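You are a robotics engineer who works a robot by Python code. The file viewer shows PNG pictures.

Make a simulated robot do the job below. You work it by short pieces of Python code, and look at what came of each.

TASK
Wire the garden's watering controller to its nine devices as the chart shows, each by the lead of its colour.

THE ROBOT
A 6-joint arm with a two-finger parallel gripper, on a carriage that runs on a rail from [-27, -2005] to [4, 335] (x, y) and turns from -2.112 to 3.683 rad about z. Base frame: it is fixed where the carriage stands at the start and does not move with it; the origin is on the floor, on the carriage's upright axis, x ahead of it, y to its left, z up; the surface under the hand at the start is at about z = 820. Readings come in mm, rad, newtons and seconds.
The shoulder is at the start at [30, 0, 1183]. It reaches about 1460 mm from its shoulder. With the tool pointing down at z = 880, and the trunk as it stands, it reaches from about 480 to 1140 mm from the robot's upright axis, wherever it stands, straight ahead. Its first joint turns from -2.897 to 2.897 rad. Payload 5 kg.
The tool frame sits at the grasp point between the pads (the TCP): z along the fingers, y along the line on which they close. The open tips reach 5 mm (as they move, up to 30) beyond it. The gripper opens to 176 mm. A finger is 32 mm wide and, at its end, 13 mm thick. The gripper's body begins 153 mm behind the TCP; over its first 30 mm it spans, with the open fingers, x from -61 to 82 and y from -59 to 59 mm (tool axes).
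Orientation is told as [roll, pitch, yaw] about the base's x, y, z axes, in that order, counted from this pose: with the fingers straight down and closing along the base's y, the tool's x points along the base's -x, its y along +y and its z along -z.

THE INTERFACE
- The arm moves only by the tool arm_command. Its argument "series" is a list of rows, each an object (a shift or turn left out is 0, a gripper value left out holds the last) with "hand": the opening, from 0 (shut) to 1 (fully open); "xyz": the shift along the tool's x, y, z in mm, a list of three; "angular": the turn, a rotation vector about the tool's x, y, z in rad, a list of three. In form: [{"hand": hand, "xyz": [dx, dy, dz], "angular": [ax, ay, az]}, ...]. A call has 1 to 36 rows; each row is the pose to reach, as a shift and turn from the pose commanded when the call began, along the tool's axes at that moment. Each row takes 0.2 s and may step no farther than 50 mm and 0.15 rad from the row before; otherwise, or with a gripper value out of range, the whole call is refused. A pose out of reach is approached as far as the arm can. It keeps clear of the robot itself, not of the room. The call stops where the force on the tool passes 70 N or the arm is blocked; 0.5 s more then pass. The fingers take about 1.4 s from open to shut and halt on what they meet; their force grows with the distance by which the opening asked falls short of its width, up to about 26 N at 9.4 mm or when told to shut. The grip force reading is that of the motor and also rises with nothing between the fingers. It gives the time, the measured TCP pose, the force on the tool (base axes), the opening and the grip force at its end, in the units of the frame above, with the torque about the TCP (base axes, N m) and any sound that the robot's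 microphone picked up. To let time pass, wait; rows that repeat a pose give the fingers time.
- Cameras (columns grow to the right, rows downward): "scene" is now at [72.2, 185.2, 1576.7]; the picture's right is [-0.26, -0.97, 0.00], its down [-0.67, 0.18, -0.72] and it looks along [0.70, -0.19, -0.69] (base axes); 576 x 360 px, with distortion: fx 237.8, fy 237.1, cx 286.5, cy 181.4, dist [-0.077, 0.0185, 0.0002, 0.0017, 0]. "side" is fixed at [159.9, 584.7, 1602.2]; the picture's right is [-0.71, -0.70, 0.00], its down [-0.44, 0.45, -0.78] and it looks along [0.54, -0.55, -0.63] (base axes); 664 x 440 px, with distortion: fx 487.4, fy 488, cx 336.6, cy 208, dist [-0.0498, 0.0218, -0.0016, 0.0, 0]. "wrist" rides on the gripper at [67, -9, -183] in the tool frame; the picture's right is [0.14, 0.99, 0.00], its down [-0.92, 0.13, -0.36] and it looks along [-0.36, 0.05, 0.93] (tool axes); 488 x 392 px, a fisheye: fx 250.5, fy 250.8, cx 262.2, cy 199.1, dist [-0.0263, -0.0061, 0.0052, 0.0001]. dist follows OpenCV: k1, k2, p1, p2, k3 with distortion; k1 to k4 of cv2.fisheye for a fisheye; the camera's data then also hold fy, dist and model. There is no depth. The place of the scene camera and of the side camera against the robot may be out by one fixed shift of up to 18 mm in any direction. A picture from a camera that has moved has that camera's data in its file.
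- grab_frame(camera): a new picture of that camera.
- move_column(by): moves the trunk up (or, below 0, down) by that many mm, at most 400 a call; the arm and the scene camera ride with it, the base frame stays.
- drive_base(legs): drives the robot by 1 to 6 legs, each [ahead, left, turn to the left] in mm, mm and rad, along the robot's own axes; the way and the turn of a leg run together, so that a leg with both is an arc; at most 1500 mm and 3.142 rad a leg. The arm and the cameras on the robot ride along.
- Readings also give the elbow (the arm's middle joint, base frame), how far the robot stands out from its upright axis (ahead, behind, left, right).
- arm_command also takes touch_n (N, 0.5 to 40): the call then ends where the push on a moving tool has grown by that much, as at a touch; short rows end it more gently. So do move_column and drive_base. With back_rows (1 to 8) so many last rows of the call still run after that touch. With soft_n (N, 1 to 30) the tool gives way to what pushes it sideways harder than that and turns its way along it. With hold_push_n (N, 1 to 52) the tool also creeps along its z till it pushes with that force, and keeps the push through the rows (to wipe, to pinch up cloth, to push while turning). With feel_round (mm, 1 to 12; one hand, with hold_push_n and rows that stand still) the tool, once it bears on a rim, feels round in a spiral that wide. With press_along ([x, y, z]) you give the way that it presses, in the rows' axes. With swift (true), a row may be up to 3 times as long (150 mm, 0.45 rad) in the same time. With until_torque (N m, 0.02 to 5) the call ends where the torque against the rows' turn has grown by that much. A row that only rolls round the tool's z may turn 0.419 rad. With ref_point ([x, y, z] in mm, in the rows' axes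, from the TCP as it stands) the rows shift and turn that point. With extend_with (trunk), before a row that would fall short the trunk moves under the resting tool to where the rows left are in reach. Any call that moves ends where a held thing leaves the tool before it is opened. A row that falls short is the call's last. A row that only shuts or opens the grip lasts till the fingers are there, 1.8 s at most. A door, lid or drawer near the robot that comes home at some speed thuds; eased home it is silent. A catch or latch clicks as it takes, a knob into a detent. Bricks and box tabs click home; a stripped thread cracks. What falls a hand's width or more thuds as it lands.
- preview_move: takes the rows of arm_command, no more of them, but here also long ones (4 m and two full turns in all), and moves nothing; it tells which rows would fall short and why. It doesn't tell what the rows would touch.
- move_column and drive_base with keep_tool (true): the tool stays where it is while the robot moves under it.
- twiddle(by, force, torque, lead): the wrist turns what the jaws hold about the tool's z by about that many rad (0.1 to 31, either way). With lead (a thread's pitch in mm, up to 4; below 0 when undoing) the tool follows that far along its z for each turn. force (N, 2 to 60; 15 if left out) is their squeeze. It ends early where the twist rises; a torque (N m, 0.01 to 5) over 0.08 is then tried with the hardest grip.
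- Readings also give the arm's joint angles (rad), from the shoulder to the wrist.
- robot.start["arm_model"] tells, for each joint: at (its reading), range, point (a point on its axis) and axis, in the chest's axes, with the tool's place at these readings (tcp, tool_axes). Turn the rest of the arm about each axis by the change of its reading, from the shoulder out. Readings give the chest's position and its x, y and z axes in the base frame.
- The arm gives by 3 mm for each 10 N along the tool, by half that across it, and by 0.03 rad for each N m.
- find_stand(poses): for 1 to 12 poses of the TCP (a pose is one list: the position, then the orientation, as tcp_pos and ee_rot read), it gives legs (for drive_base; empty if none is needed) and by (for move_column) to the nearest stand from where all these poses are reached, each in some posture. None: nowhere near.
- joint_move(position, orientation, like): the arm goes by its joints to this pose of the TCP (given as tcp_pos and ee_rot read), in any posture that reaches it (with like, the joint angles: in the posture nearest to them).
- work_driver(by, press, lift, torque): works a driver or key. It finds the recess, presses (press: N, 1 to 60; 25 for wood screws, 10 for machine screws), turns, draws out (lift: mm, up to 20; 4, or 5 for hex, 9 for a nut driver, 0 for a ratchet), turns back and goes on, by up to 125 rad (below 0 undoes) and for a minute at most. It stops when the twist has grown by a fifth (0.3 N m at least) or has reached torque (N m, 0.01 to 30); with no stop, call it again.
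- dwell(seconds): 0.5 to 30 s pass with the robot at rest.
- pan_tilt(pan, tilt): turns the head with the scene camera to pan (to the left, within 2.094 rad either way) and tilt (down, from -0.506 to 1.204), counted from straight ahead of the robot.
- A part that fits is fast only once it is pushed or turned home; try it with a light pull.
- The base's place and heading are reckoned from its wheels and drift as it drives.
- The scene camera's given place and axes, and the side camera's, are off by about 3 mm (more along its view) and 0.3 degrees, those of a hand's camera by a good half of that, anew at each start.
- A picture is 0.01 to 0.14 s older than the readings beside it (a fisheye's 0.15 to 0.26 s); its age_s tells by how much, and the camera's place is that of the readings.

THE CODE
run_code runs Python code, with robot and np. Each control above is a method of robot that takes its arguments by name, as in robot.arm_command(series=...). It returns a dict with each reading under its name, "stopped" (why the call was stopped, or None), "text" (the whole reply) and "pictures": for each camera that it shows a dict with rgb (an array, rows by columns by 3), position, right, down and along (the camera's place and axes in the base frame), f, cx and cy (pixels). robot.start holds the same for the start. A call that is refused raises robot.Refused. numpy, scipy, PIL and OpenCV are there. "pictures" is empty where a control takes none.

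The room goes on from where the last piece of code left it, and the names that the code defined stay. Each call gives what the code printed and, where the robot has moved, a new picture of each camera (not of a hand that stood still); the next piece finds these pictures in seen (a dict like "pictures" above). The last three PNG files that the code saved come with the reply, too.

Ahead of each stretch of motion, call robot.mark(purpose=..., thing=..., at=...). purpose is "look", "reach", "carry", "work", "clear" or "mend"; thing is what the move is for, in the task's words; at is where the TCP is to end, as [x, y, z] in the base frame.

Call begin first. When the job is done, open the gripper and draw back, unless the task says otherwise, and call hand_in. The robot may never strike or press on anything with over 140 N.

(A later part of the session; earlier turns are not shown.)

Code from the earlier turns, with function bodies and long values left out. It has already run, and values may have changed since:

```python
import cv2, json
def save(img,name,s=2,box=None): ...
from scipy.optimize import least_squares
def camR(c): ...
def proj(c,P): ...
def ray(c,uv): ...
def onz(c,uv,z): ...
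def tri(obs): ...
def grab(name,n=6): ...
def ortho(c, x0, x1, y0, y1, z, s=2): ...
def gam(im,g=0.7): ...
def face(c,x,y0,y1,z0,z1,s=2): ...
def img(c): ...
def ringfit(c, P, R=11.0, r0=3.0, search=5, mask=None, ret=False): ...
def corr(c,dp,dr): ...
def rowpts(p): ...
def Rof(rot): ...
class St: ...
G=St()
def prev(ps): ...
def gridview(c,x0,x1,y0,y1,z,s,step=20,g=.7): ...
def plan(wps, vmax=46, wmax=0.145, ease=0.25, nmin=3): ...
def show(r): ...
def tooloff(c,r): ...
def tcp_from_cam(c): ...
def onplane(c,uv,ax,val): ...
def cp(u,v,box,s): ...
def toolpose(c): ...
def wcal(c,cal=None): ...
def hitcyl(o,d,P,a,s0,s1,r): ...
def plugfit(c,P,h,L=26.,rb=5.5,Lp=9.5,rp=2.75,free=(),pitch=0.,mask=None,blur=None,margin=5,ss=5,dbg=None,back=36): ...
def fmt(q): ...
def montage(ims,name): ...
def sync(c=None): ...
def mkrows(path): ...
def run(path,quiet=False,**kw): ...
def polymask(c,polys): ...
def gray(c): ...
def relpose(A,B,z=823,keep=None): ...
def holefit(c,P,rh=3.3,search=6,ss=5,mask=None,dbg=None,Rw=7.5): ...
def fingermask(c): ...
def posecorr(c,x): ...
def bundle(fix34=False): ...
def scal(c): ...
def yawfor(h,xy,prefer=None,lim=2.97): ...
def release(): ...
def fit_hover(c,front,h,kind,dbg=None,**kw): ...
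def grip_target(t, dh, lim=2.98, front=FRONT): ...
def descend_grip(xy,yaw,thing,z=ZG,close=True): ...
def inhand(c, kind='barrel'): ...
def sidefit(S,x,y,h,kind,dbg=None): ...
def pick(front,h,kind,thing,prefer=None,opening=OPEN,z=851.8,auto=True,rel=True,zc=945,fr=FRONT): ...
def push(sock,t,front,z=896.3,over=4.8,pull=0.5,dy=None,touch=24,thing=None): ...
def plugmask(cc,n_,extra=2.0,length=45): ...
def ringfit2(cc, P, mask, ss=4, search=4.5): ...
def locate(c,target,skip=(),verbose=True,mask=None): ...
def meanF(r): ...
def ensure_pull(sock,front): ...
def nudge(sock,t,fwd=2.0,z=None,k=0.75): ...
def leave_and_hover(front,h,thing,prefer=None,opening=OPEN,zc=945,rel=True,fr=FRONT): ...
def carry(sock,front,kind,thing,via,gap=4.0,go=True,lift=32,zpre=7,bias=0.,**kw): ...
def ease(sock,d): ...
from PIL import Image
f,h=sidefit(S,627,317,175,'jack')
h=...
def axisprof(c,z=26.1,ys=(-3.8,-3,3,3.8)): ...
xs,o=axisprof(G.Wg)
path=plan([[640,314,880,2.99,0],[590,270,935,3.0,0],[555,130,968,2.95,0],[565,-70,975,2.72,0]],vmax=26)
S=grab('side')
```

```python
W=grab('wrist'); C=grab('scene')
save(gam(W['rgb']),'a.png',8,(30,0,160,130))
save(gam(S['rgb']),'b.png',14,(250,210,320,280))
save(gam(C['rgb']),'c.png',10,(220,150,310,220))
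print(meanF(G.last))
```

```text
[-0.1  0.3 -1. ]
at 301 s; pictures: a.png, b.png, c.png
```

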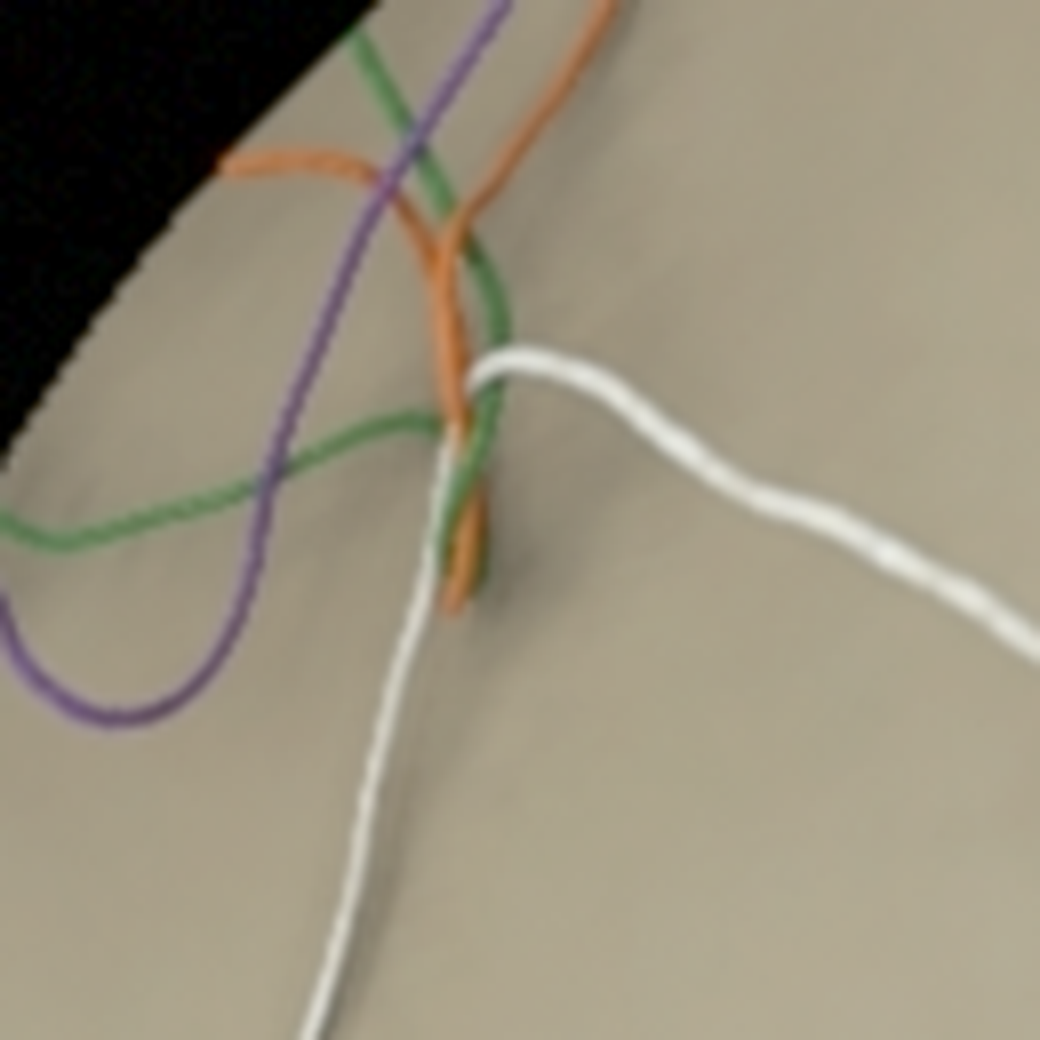

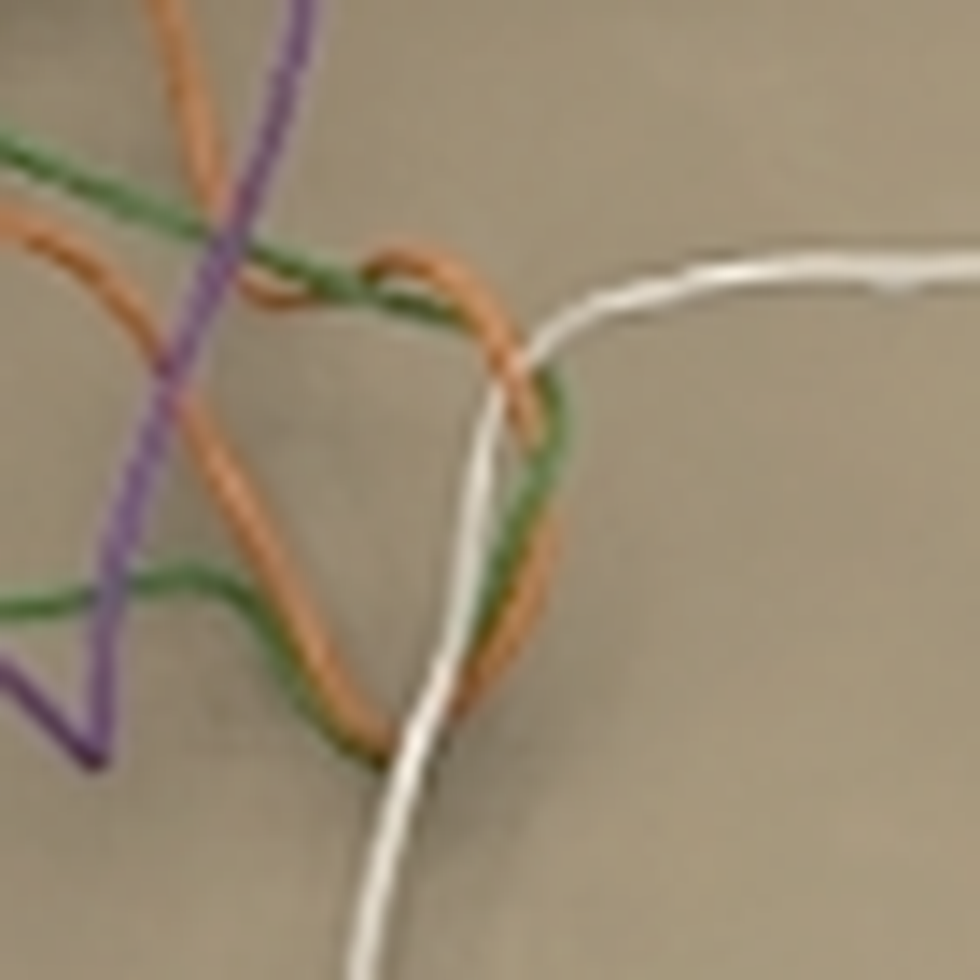

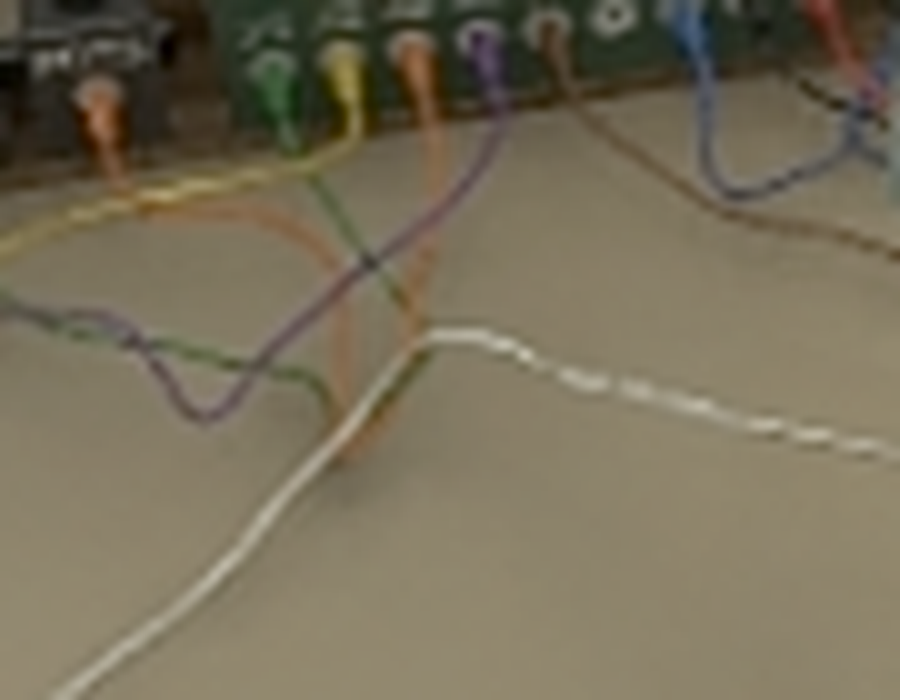

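```python
robot.mark(purpose='carry',thing='white lead, drawn out from between orange and green',at=[690,-375,950])
path=plan([[640,-190,962,2.56,0],[690,-375,950,2.35,0]],vmax=40)
r=run(path,touch_n=4); print(len(path))
S=grab('side'); save(gam(S['rgb']),'a.png',5,(160,140,460,340))
```

```text
t314.6 tcp[690.7, -374.7, 948.8] rot[0.003, 0.001, 2.352] F[-0.1, 1.0, -0.6] T[0.05, 0.01, 0.03] gap12.2 grip25.4 aim[690.0, -375.0, 950.0, 2.35] stop:None
11
at 315 s; pictures: scene, wrist, side, a.png
```

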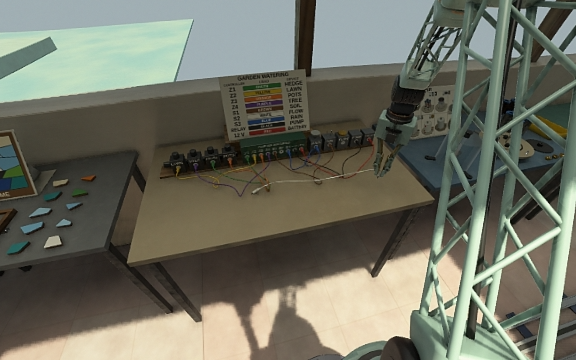

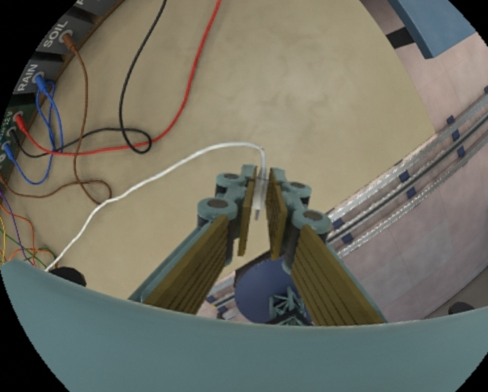

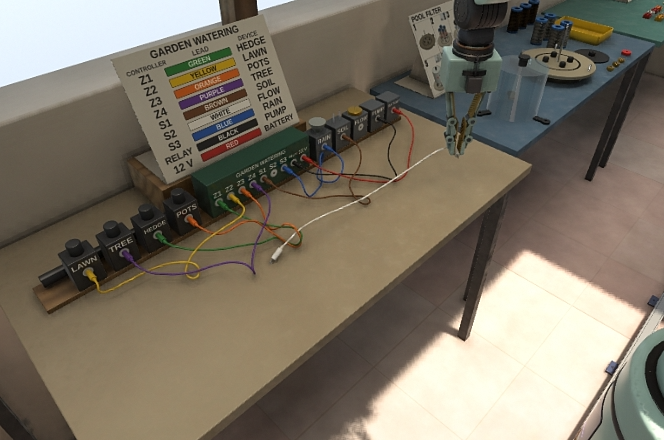

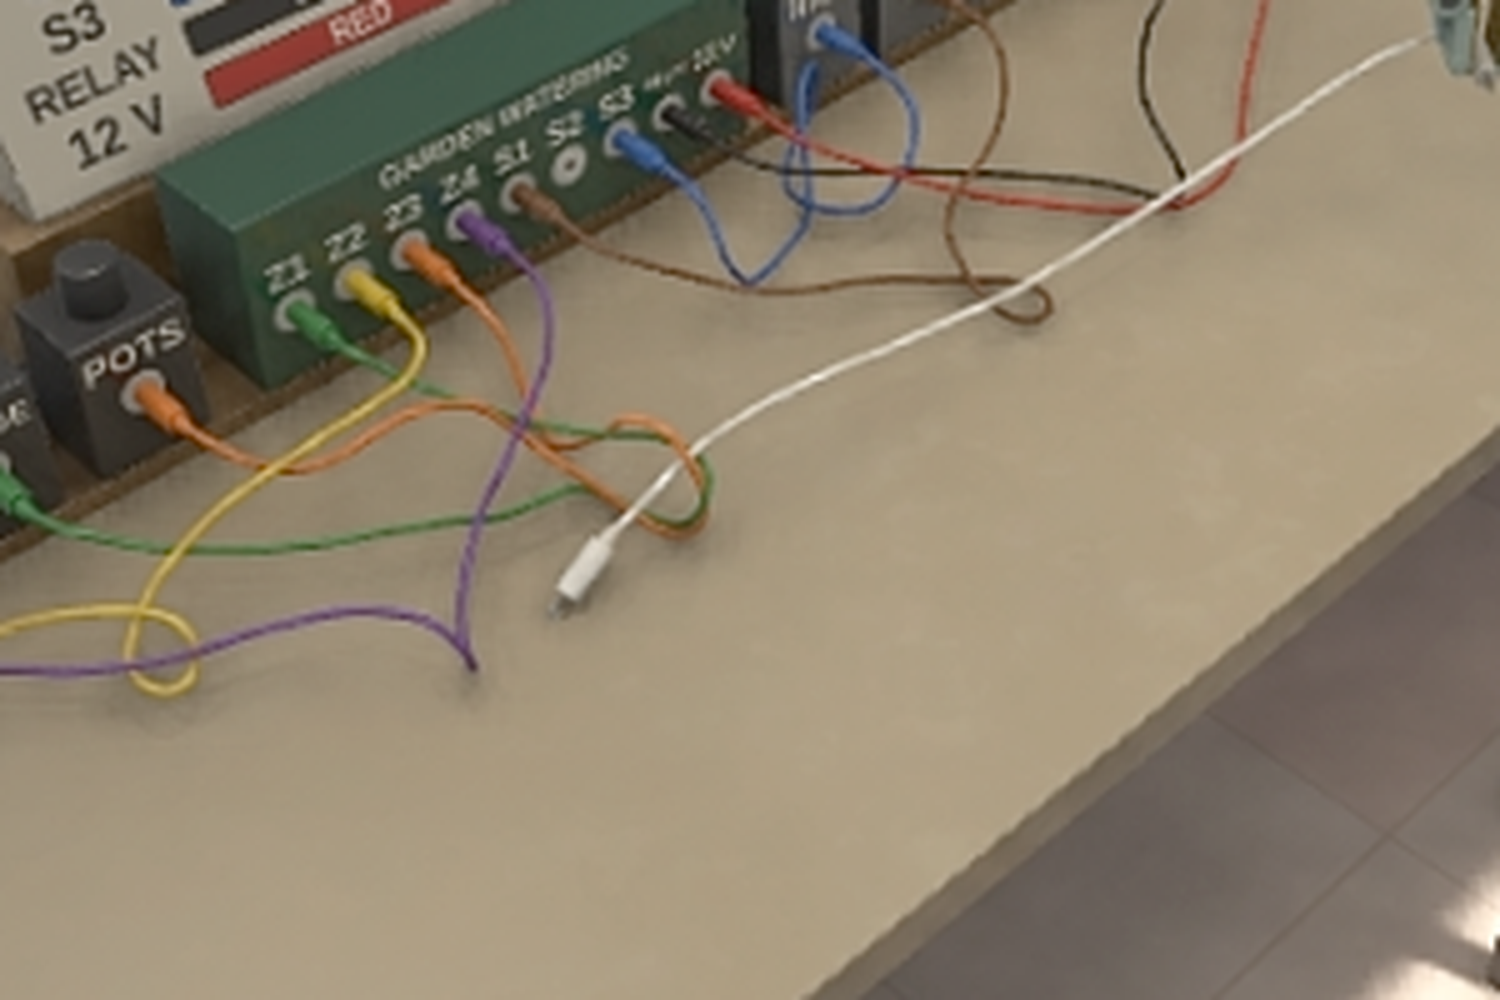

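```python
cs=scal(S)
def onplane(c,uv,z):
    s=least_squares(lambda q:proj(c,np.array([q[0],q[1],z]))[0]-np.array(uv),[800,-300.],x_scale=100); return np.round(s.x)
for n,uv,z in [('cyl left foot',(483,113),820),('cyl base',(512,116),820),('table corner',(531,165),820),('blue corner',(518,152),820),('plug',(277,255),826)]:
    print(n,onplane(cs,uv,z))
print(prev([[680,-500,950,2.22],[670,-610,950,2.1]]))
```

```text
cyl left foot [ 831. -779.]
cyl base [ 752. -828.]
table corner [ 571. -606.]
blue corner [ 631. -642.]
plug [809. 131.]
every row is in reach
at 315 s; pictures: scene, wrist, side
```

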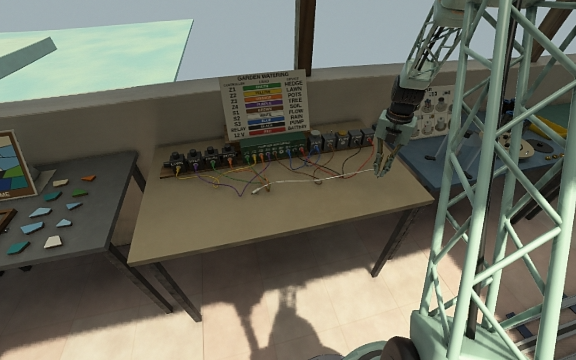

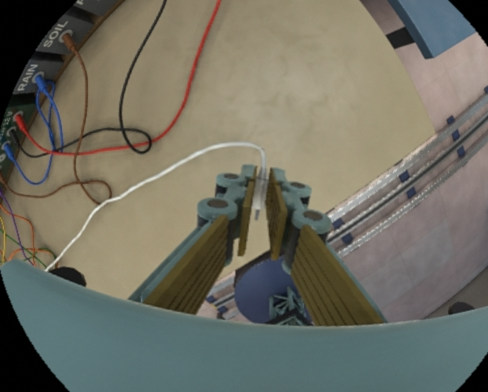

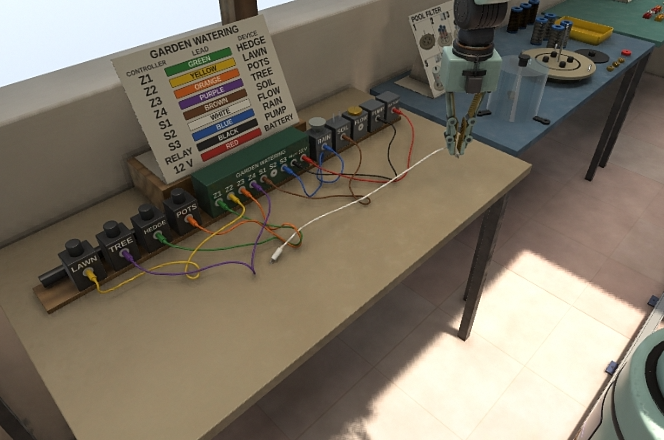

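```python
robot.mark(purpose='carry',thing='white lead, drawn out from between orange and green',at=[655,-575,945])
path=plan([[655,-575,945,2.13,0]],vmax=40)
r=run(path,touch_n=4); print(len(path))
S=grab('side'); save(gam(S['rgb']),'a.png',5,(180,120,480,320))
```

```text
t324.0 tcp[653.3, -576.1, 943.1] rot[-0.002, -0.003, 2.129] F[-0.7, 1.1, -0.1] T[0.05, 0.04, 0.06] gap12.2 grip25.4 aim[655.0, -575.0, 945.0, 2.13] stop:None
7
at 324 s; pictures: scene, wrist, side, a.png
```

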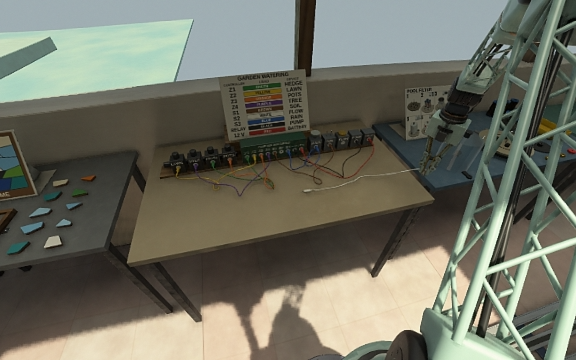

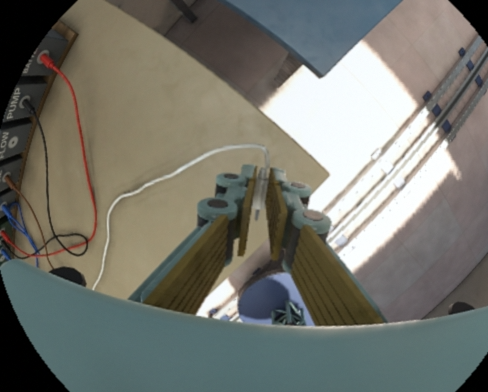

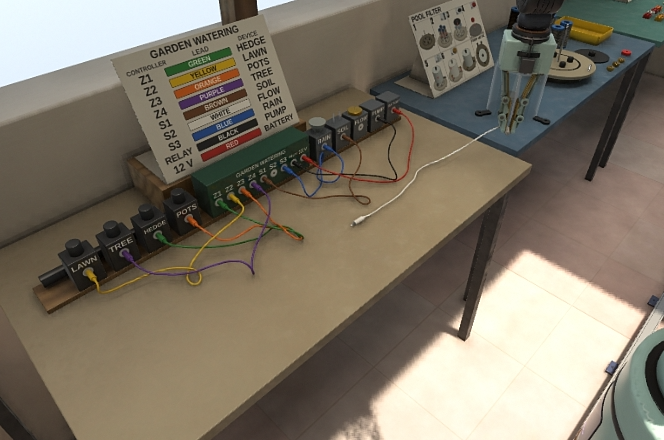

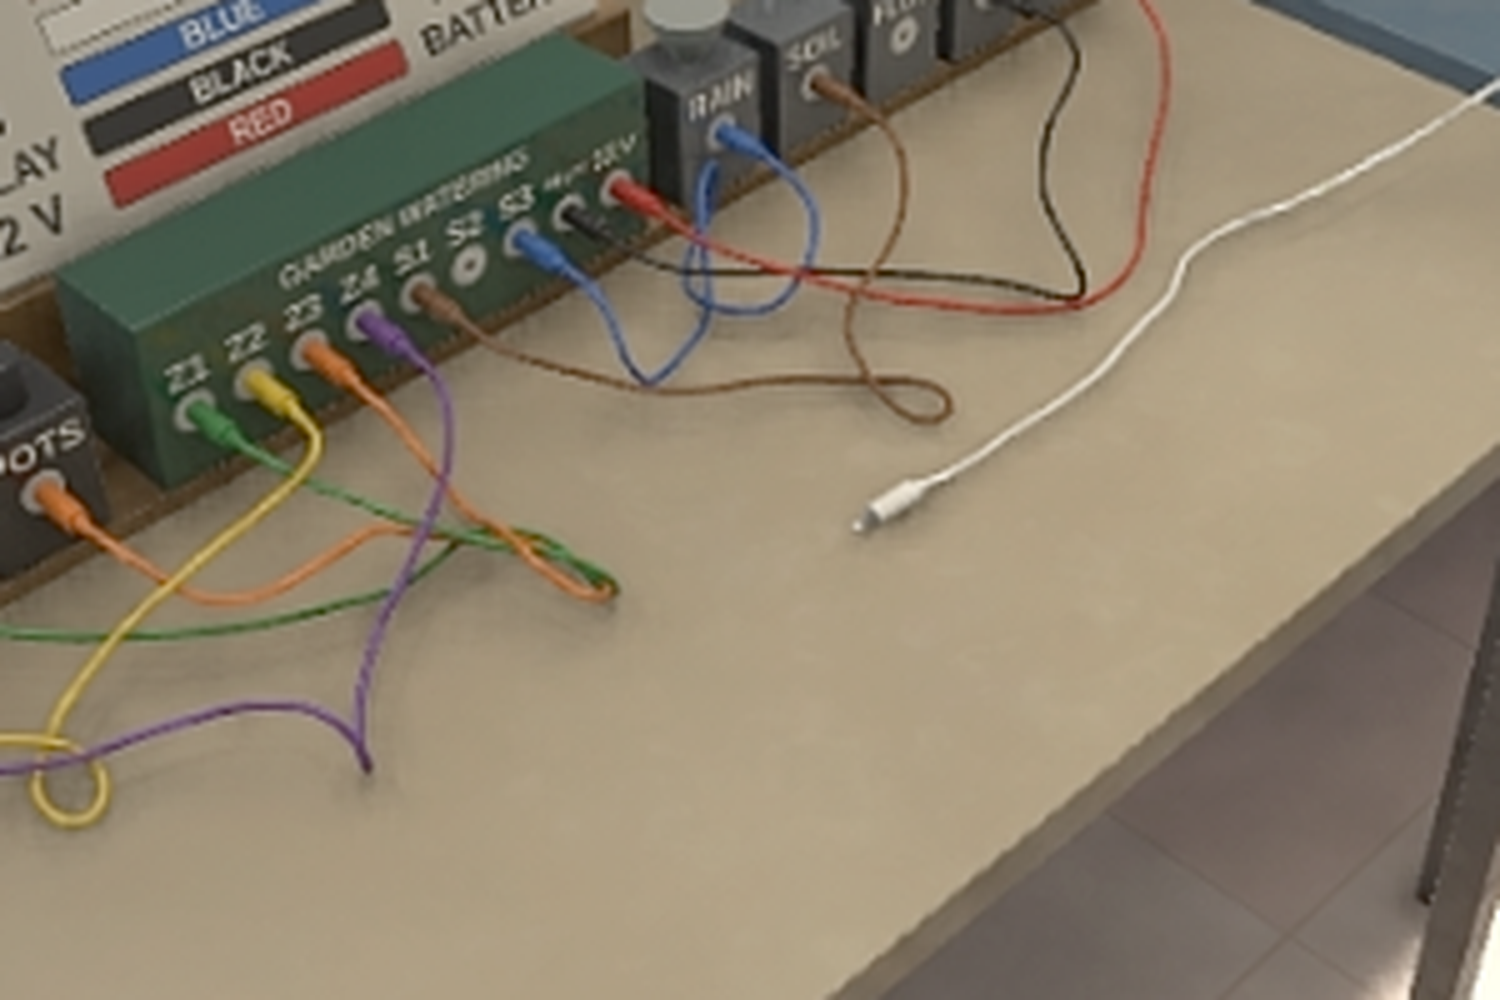

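```python
W=grab('wrist'); print('front in hand',inhand(W))
a=cv2.resize(gam(G.Wg['rgb'][155:235,235:285]),None,fx=8,fy=8,interpolation=cv2.INTER_CUBIC)
b=cv2.resize(gam(W['rgb'][155:235,235:285]),None,fx=8,fy=8,interpolation=cv2.INTER_CUBIC)
c=cv2.resize(gam(S['rgb'][100:150,480:530]),None,fx=12.8,fy=12.8,interpolation=cv2.INTER_CUBIC)
montage([a,b,c],'a.png')
Image.fromarray(gridview(scal(S),560,1040,-600,100,823.5,2,50)).save('b.png')
ZI=870.7+25.9+.55*(850.6-850.2); print(ZI)
path=carry('FLOW',-20.8,'jack','white lead',via=[(.35,(740,-500),1010),(.75,(840,-400),1000)],zpre=30,lift=0,go=False); print(np.round(path,2))
```

```text
front in hand -20.799999999999976
896.82
[[ 661.36 -569.72  952.5     2.07    0.  ]
 [ 675.72 -557.6   968.8     1.95    0.  ]
 [ 691.76 -543.72  985.07    1.8     0.  ]
 [ 707.88 -529.43  998.19    1.66    0.  ]
 [ 724.09 -514.74 1006.92    1.52    0.  ]
 [ 740.38 -499.64 1010.      1.38    0.  ]
 [ 756.08 -483.49 1009.74    1.24    0.  ]
 [ 771.11 -466.18 1008.95    1.09    0.  ]
 [ 786.22 -448.45 1007.61    0.95    0.  ]
 [ 802.2  -431.03 1005.69    0.81    0.  ]
 [ 819.81 -414.67 1003.17    0.67    0.  ]
 [ 839.84 -400.1  1000.03    0.53    0.  ]
 [ 864.27 -386.53  984.87    0.38    0.  ]
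 [ 893.   -374.28  955.12    0.24    0.  ]
 [ 923.92 -366.    923.66    0.1     0.  ]
 [ 945.01 -363.06  903.88    0.02    0.  ]
 [ 952.5  -362.41  896.82   -0.01    0.  ]
 [ 958.   -362.46  896.82   -0.01    0.  ]
 [ 962.3  -362.5   896.82   -0.01    0.  ]
 [ 965.1  -362.52  896.82   -0.01    0.  ]
 [ 966.5  -362.53  896.82   -0.01    0.  ]]
at 324 s; pictures: a.png, b.png
```

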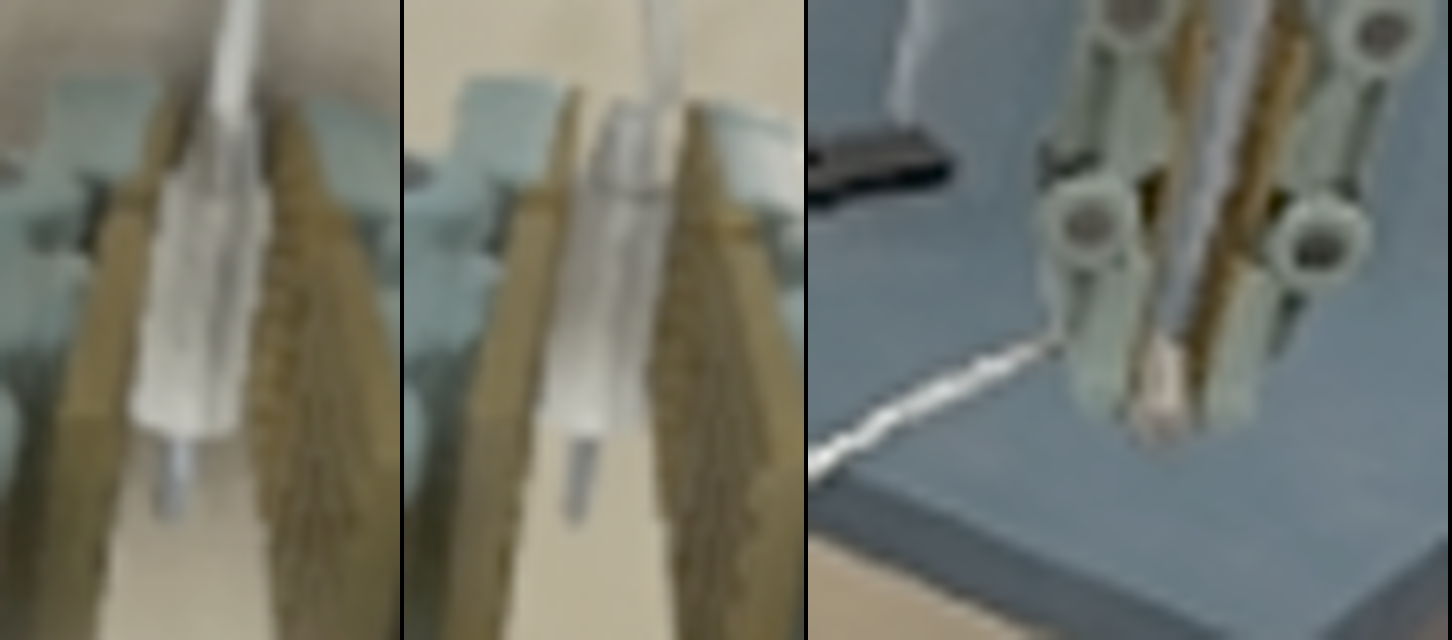

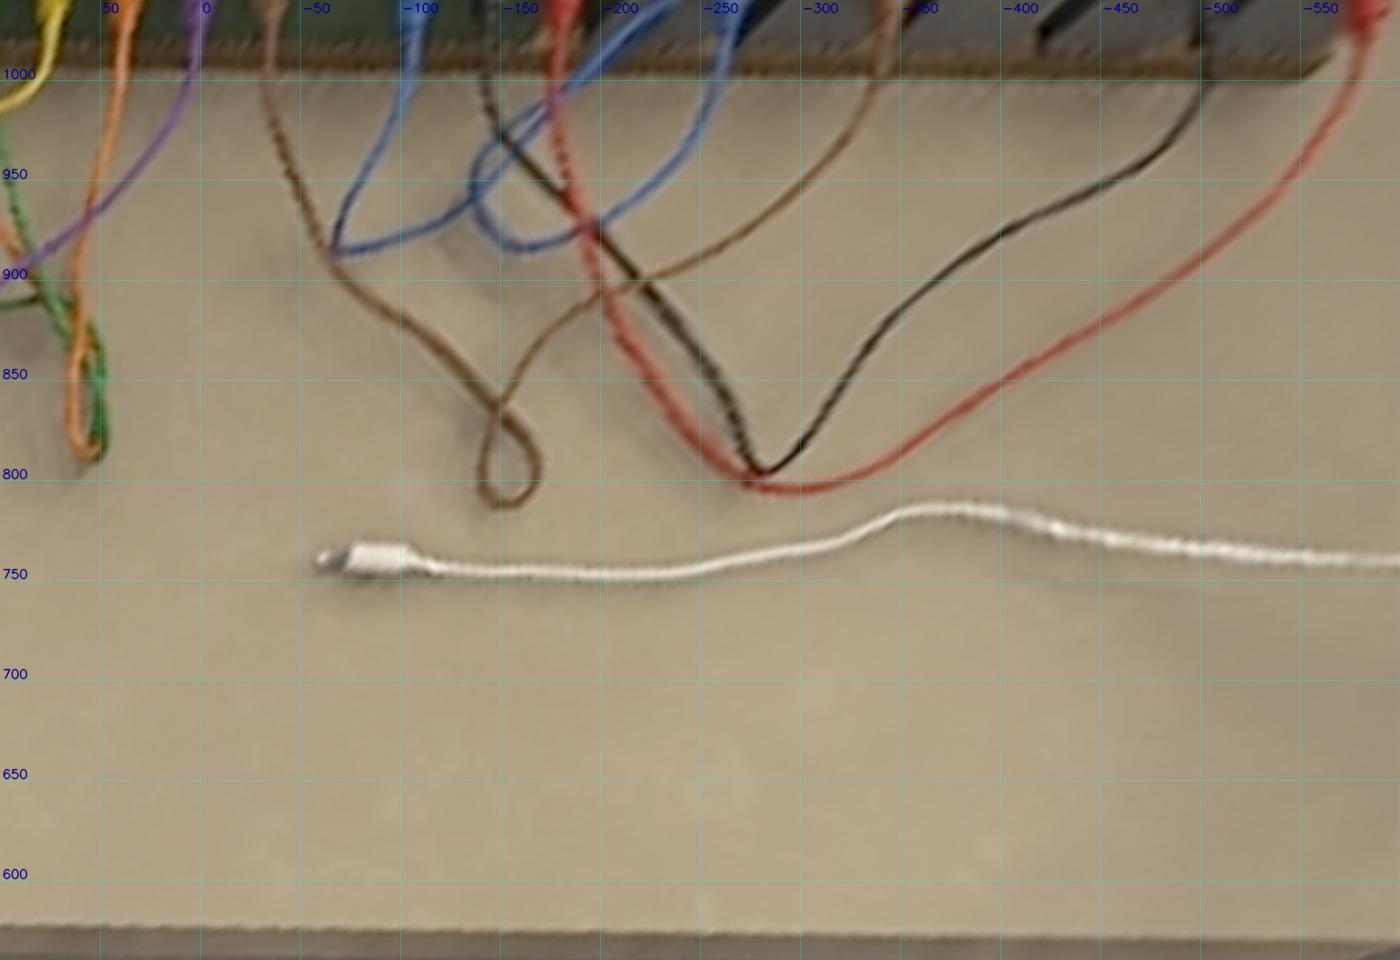

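```python
xs,o=axisprof(W,ys=(-.3,.3)); print([(int(x),int(v[0])) for x,v in zip(xs,o) if x<-28])
G.fr=-20.8
r=carry('FLOW',G.fr,'jack','white lead to FLOW',via=[(.35,(740,-500),1010),(.75,(840,-400),1000)],zpre=30,lift=0)
```

```text
[(-42, 160), (-41, 160), (-40, 160), (-39, 160), (-38, 160), (-37, 158), (-36, 151), (-35, 138), (-34, 121), (-33, 109), (-32, 105), (-31, 104), (-30, 102), (-29, 101)]
t328.5 tcp[965.4, -363.6, 894.9] rot[-0.004, -0.002, -0.011] F[-0.1, 0.7, 0.0] T[-0.02, -0.03, -0.04] gap12.2 grip25.6 aim[966.502, -362.533, 896.82, -0.009] stop:None
rows 21
FLOW in tool [-37.735  -0.646  24.753] sd [0.126 0.086 0.22 ] | tcp [ 967.5   -361.889  894.7  ] rot [-0.003 -0.003 -0.007] | used ['12V*', 'RAIN*', 'FLOW', 'PUMP*', 'BATTERY*'] rms 0.061
front -20.7 err [ 0.997  0.644 -2.12 ]
at 329 s; pictures: scene, wrist, side, a.png
```

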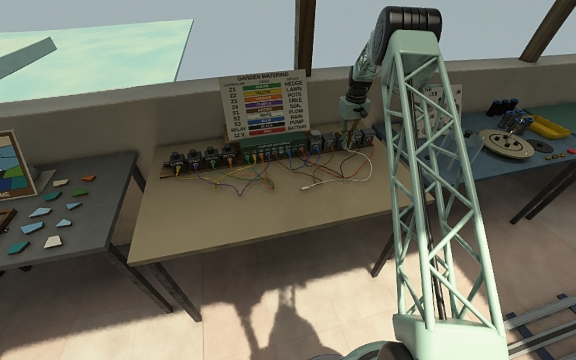

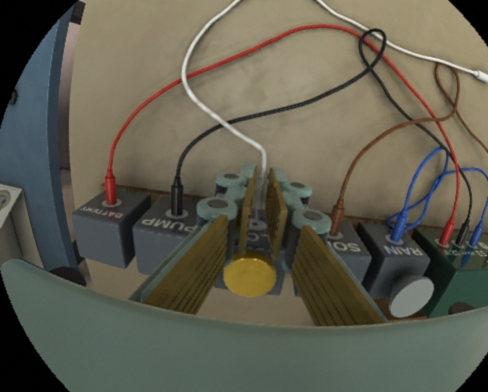

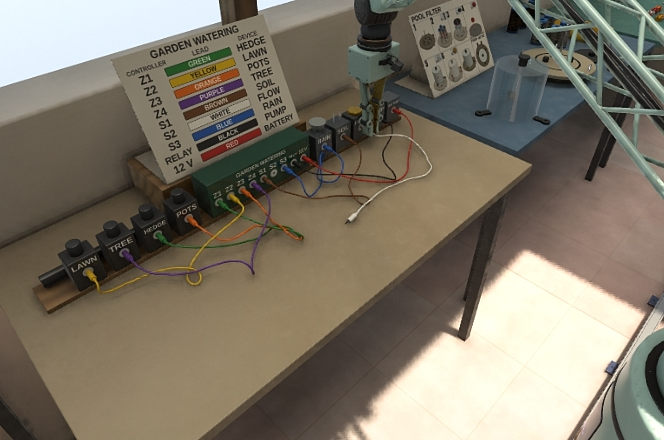

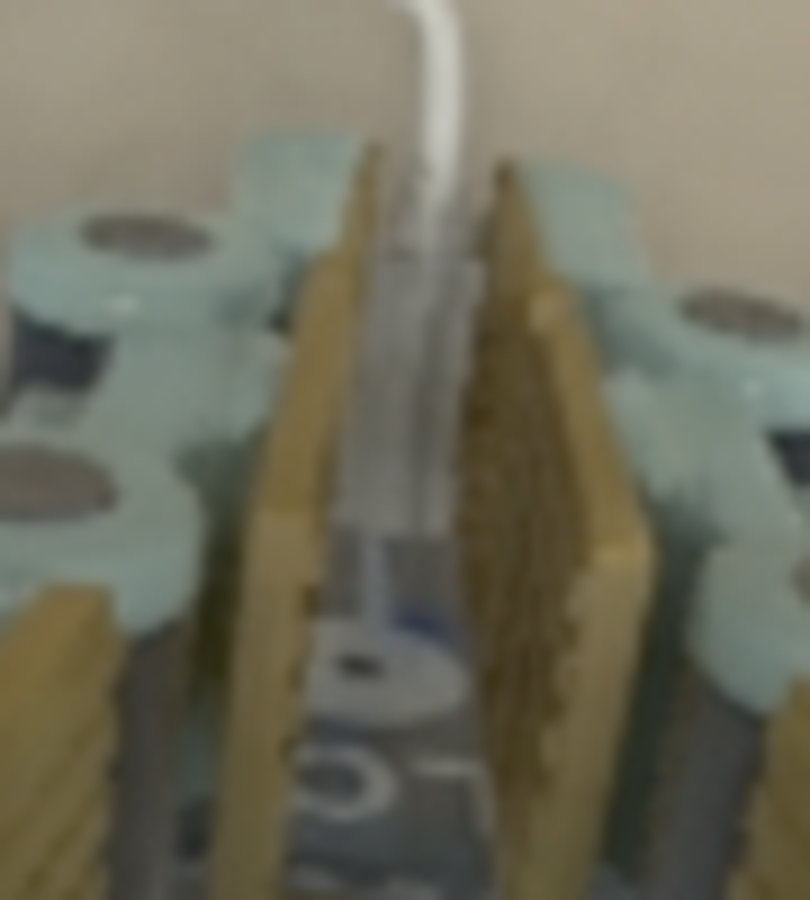

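```python
t=ease('FLOW',[0.8,-0.65,1.35])
```

```text
t329.6 tcp[967.4, -363.4, 899.0] rot[-0.004, -0.002, -0.011] F[-0.6, -0.3, 0.2] T[-0.02, 0.01, -0.01] gap12.2 grip25.2 aim[967.302, -363.183, 898.17, -0.009] stop:None
FLOW in tool [-38.268   0.362  26.999] sd [0.162 0.215 0.259] | tcp [ 967.033 -362.843  897.061] rot [-0.004  0.    -0.008] | used ['12V*', 'RAIN*', 'PUMP*', 'BATTERY*'] rms 0.1
err [-0.269  0.34  -1.109]
at 330 s; pictures: scene, wrist, side, a.png
```

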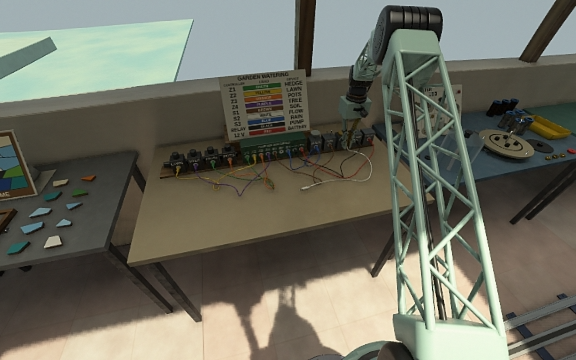

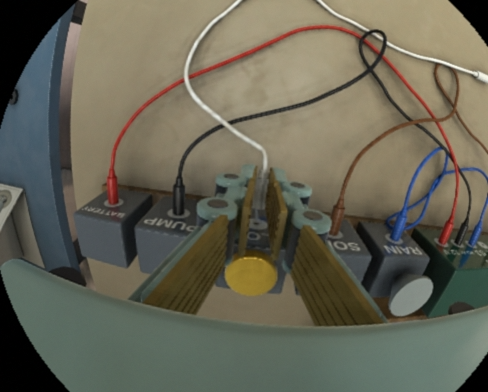

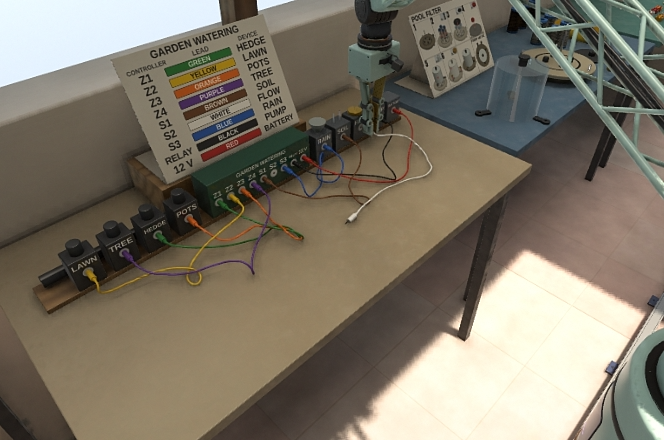

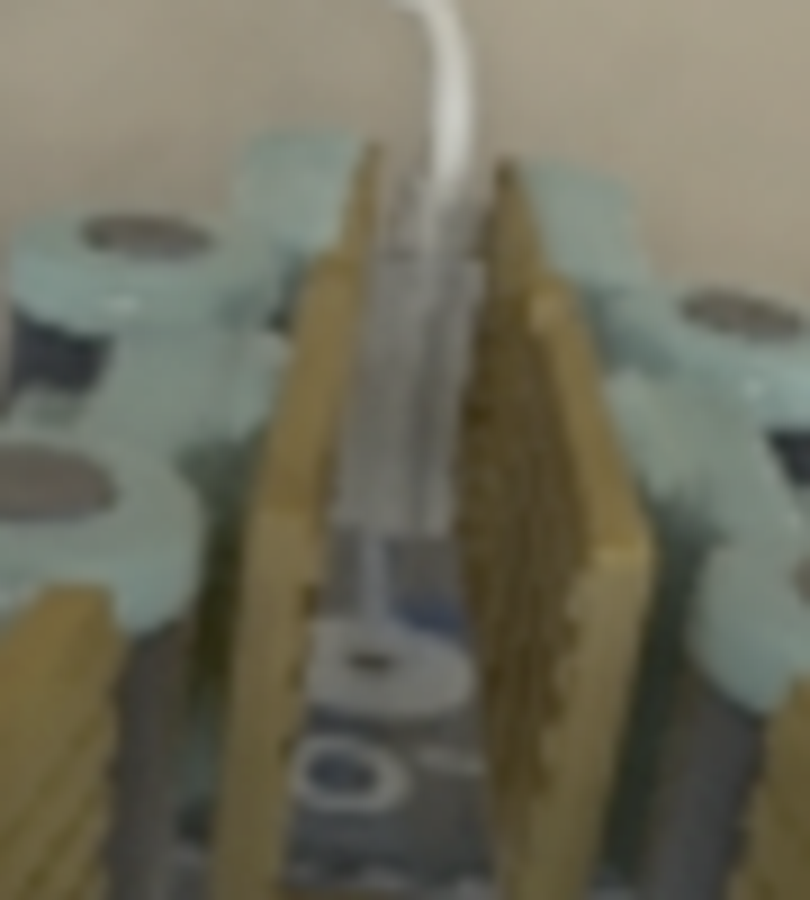

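```python
r,c,t2=push('FLOW',t,G.fr,z=897.4,pull=0.9,dy=0.2)
print(meanF(r))
save(gam(G.Sn['rgb']),'a.png',5,(240,70,480,260))
Image.fromarray(gridview(scal(G.Sn),600,1040,-600,100,823.5,2,50)).save('b.png')
```

```text
t332.6 tcp[984.1, -362.5, 896.7] rot[-0.006, -0.003, -0.013] F[2.5, -1.7, -1.0] T[-0.03, 0.01, -0.06] gap12.2 grip25.8 aim[983.298, -363.127, 897.4, -0.009] stop:None
   ['mean force: [1.41, -1.44, -1.25]', 'heard: snap']
FLOW in tool [-20.632   0.022  26.402] sd [0.132 0.165 0.223] | tcp [ 984.611 -362.586  896.415] rot [-0.005 -0.002 -0.009] | used ['RAIN*', 'SOIL*', 'PUMP*', 'BATTERY*'] rms 0.061
front edge -20.8 hole plane -20.6
SEATED FLOW
[ 1.41 -1.44 -1.25]
at 333 s; pictures: scene, wrist, side, a.png, b.png
```

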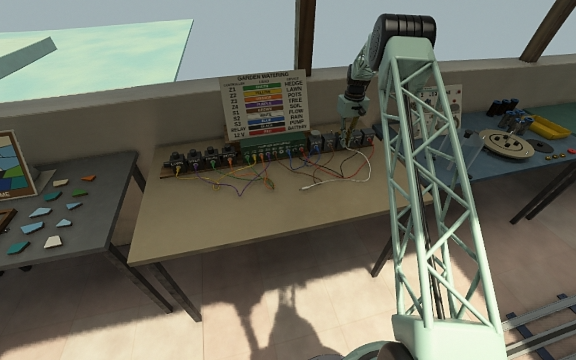

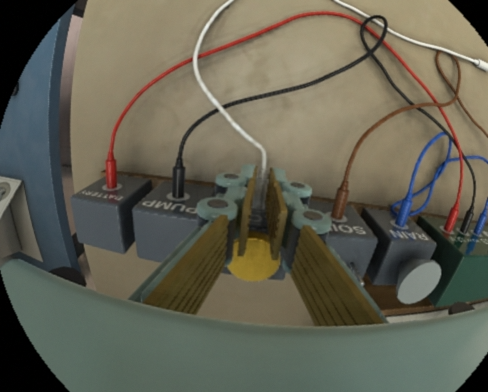

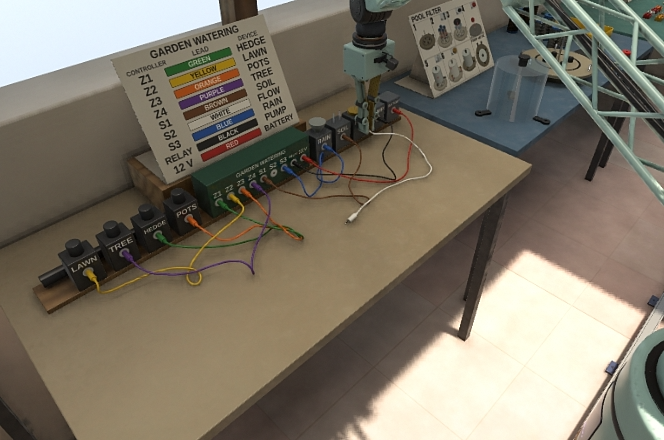

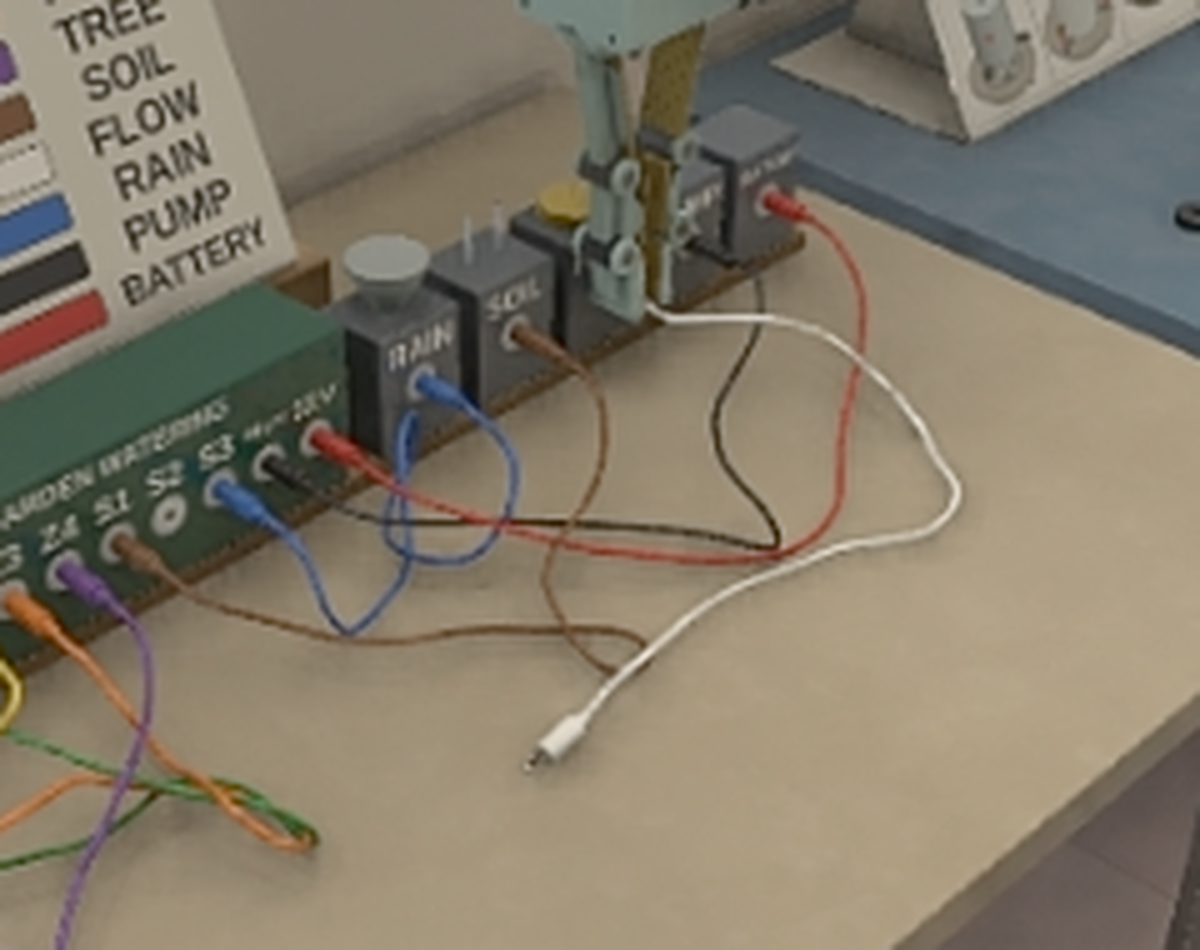

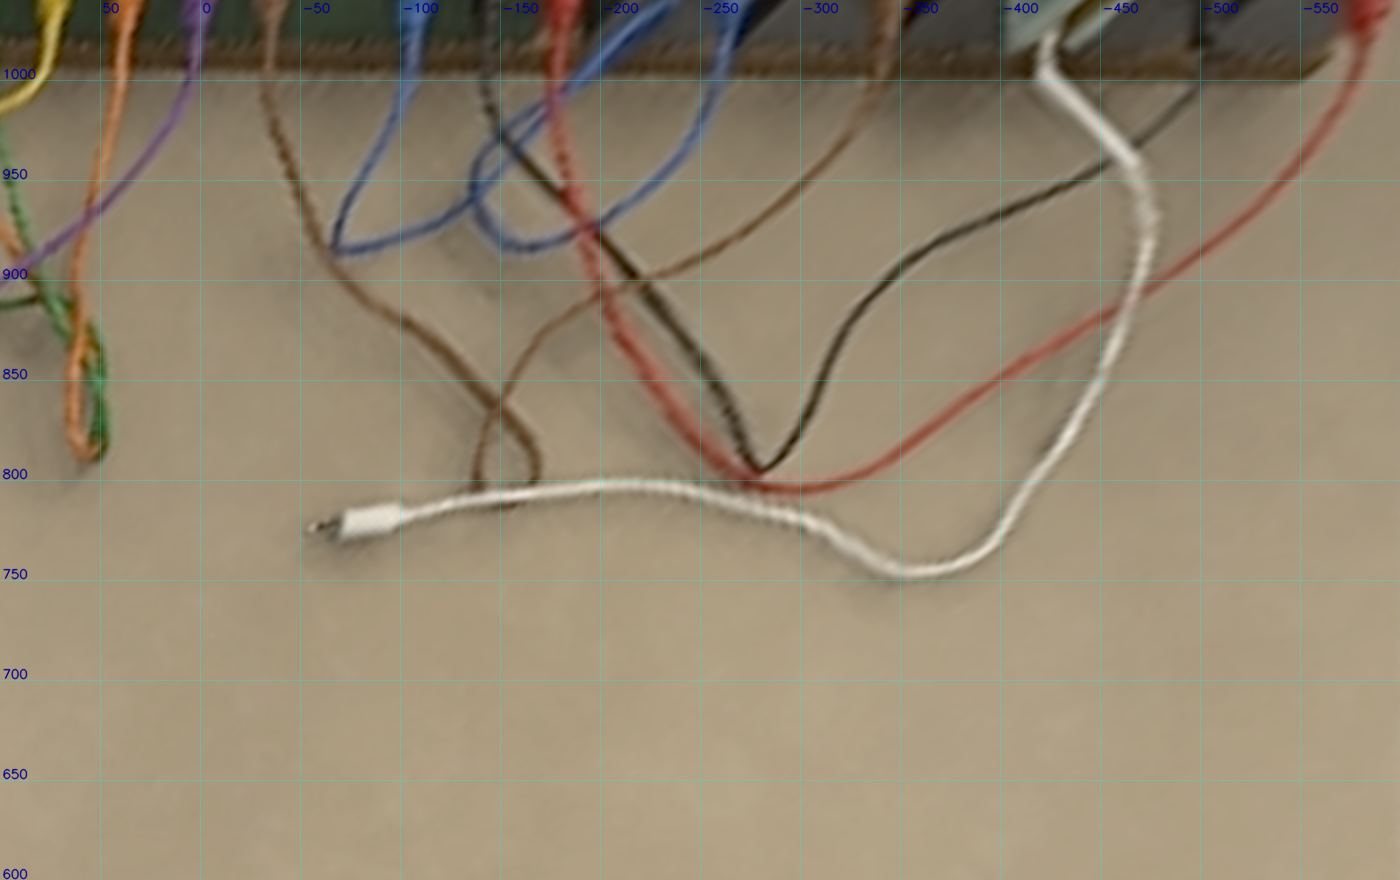

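```python
f,h=sidefit(G.Sn,777,-71,98,'jack')
r=pick(f,h,'jack','white lead, second plug',prefer=1,zc=960,z=851.4,fr=24.5)
```

```text
side fit 777.2 -68.4 98.2 rel 0.22
t337.8 tcp[780.6, -90.7, 880.8] rot[-0.004, 0.004, 1.718] F[-0.7, 0.4, -1.1] T[-0.03, 0.02, 0.02] gap28.6 grip0.1 aim[780.51, -91.119, 884.0, 1.714] stop:None
rows 15 yaw 1.714 plug heading 1.714 q7 -1.833
front 773.9 -66.0 h 1.723 rel 0.21 in tool [-24.576   3.118  56.184] dh 0.005 tcp(cam) [780.452 -89.687 880.768]
shift [-2.973 -0.352] turn 0.005 left over 0.0
t339.7 tcp[778.7, -92.3, 849.6] rot[-0.002, 0.001, 1.714] F[0.1, -0.2, -0.6] T[0.01, 0.03, -0.01] gap12.2 grip25.4 aim[777.536, -91.472, 851.4, 1.719] stop:None
front edge in hand -24.3 z cam 850.3919069207069
at 340 s; pictures: scene, wrist, side, a.png
```

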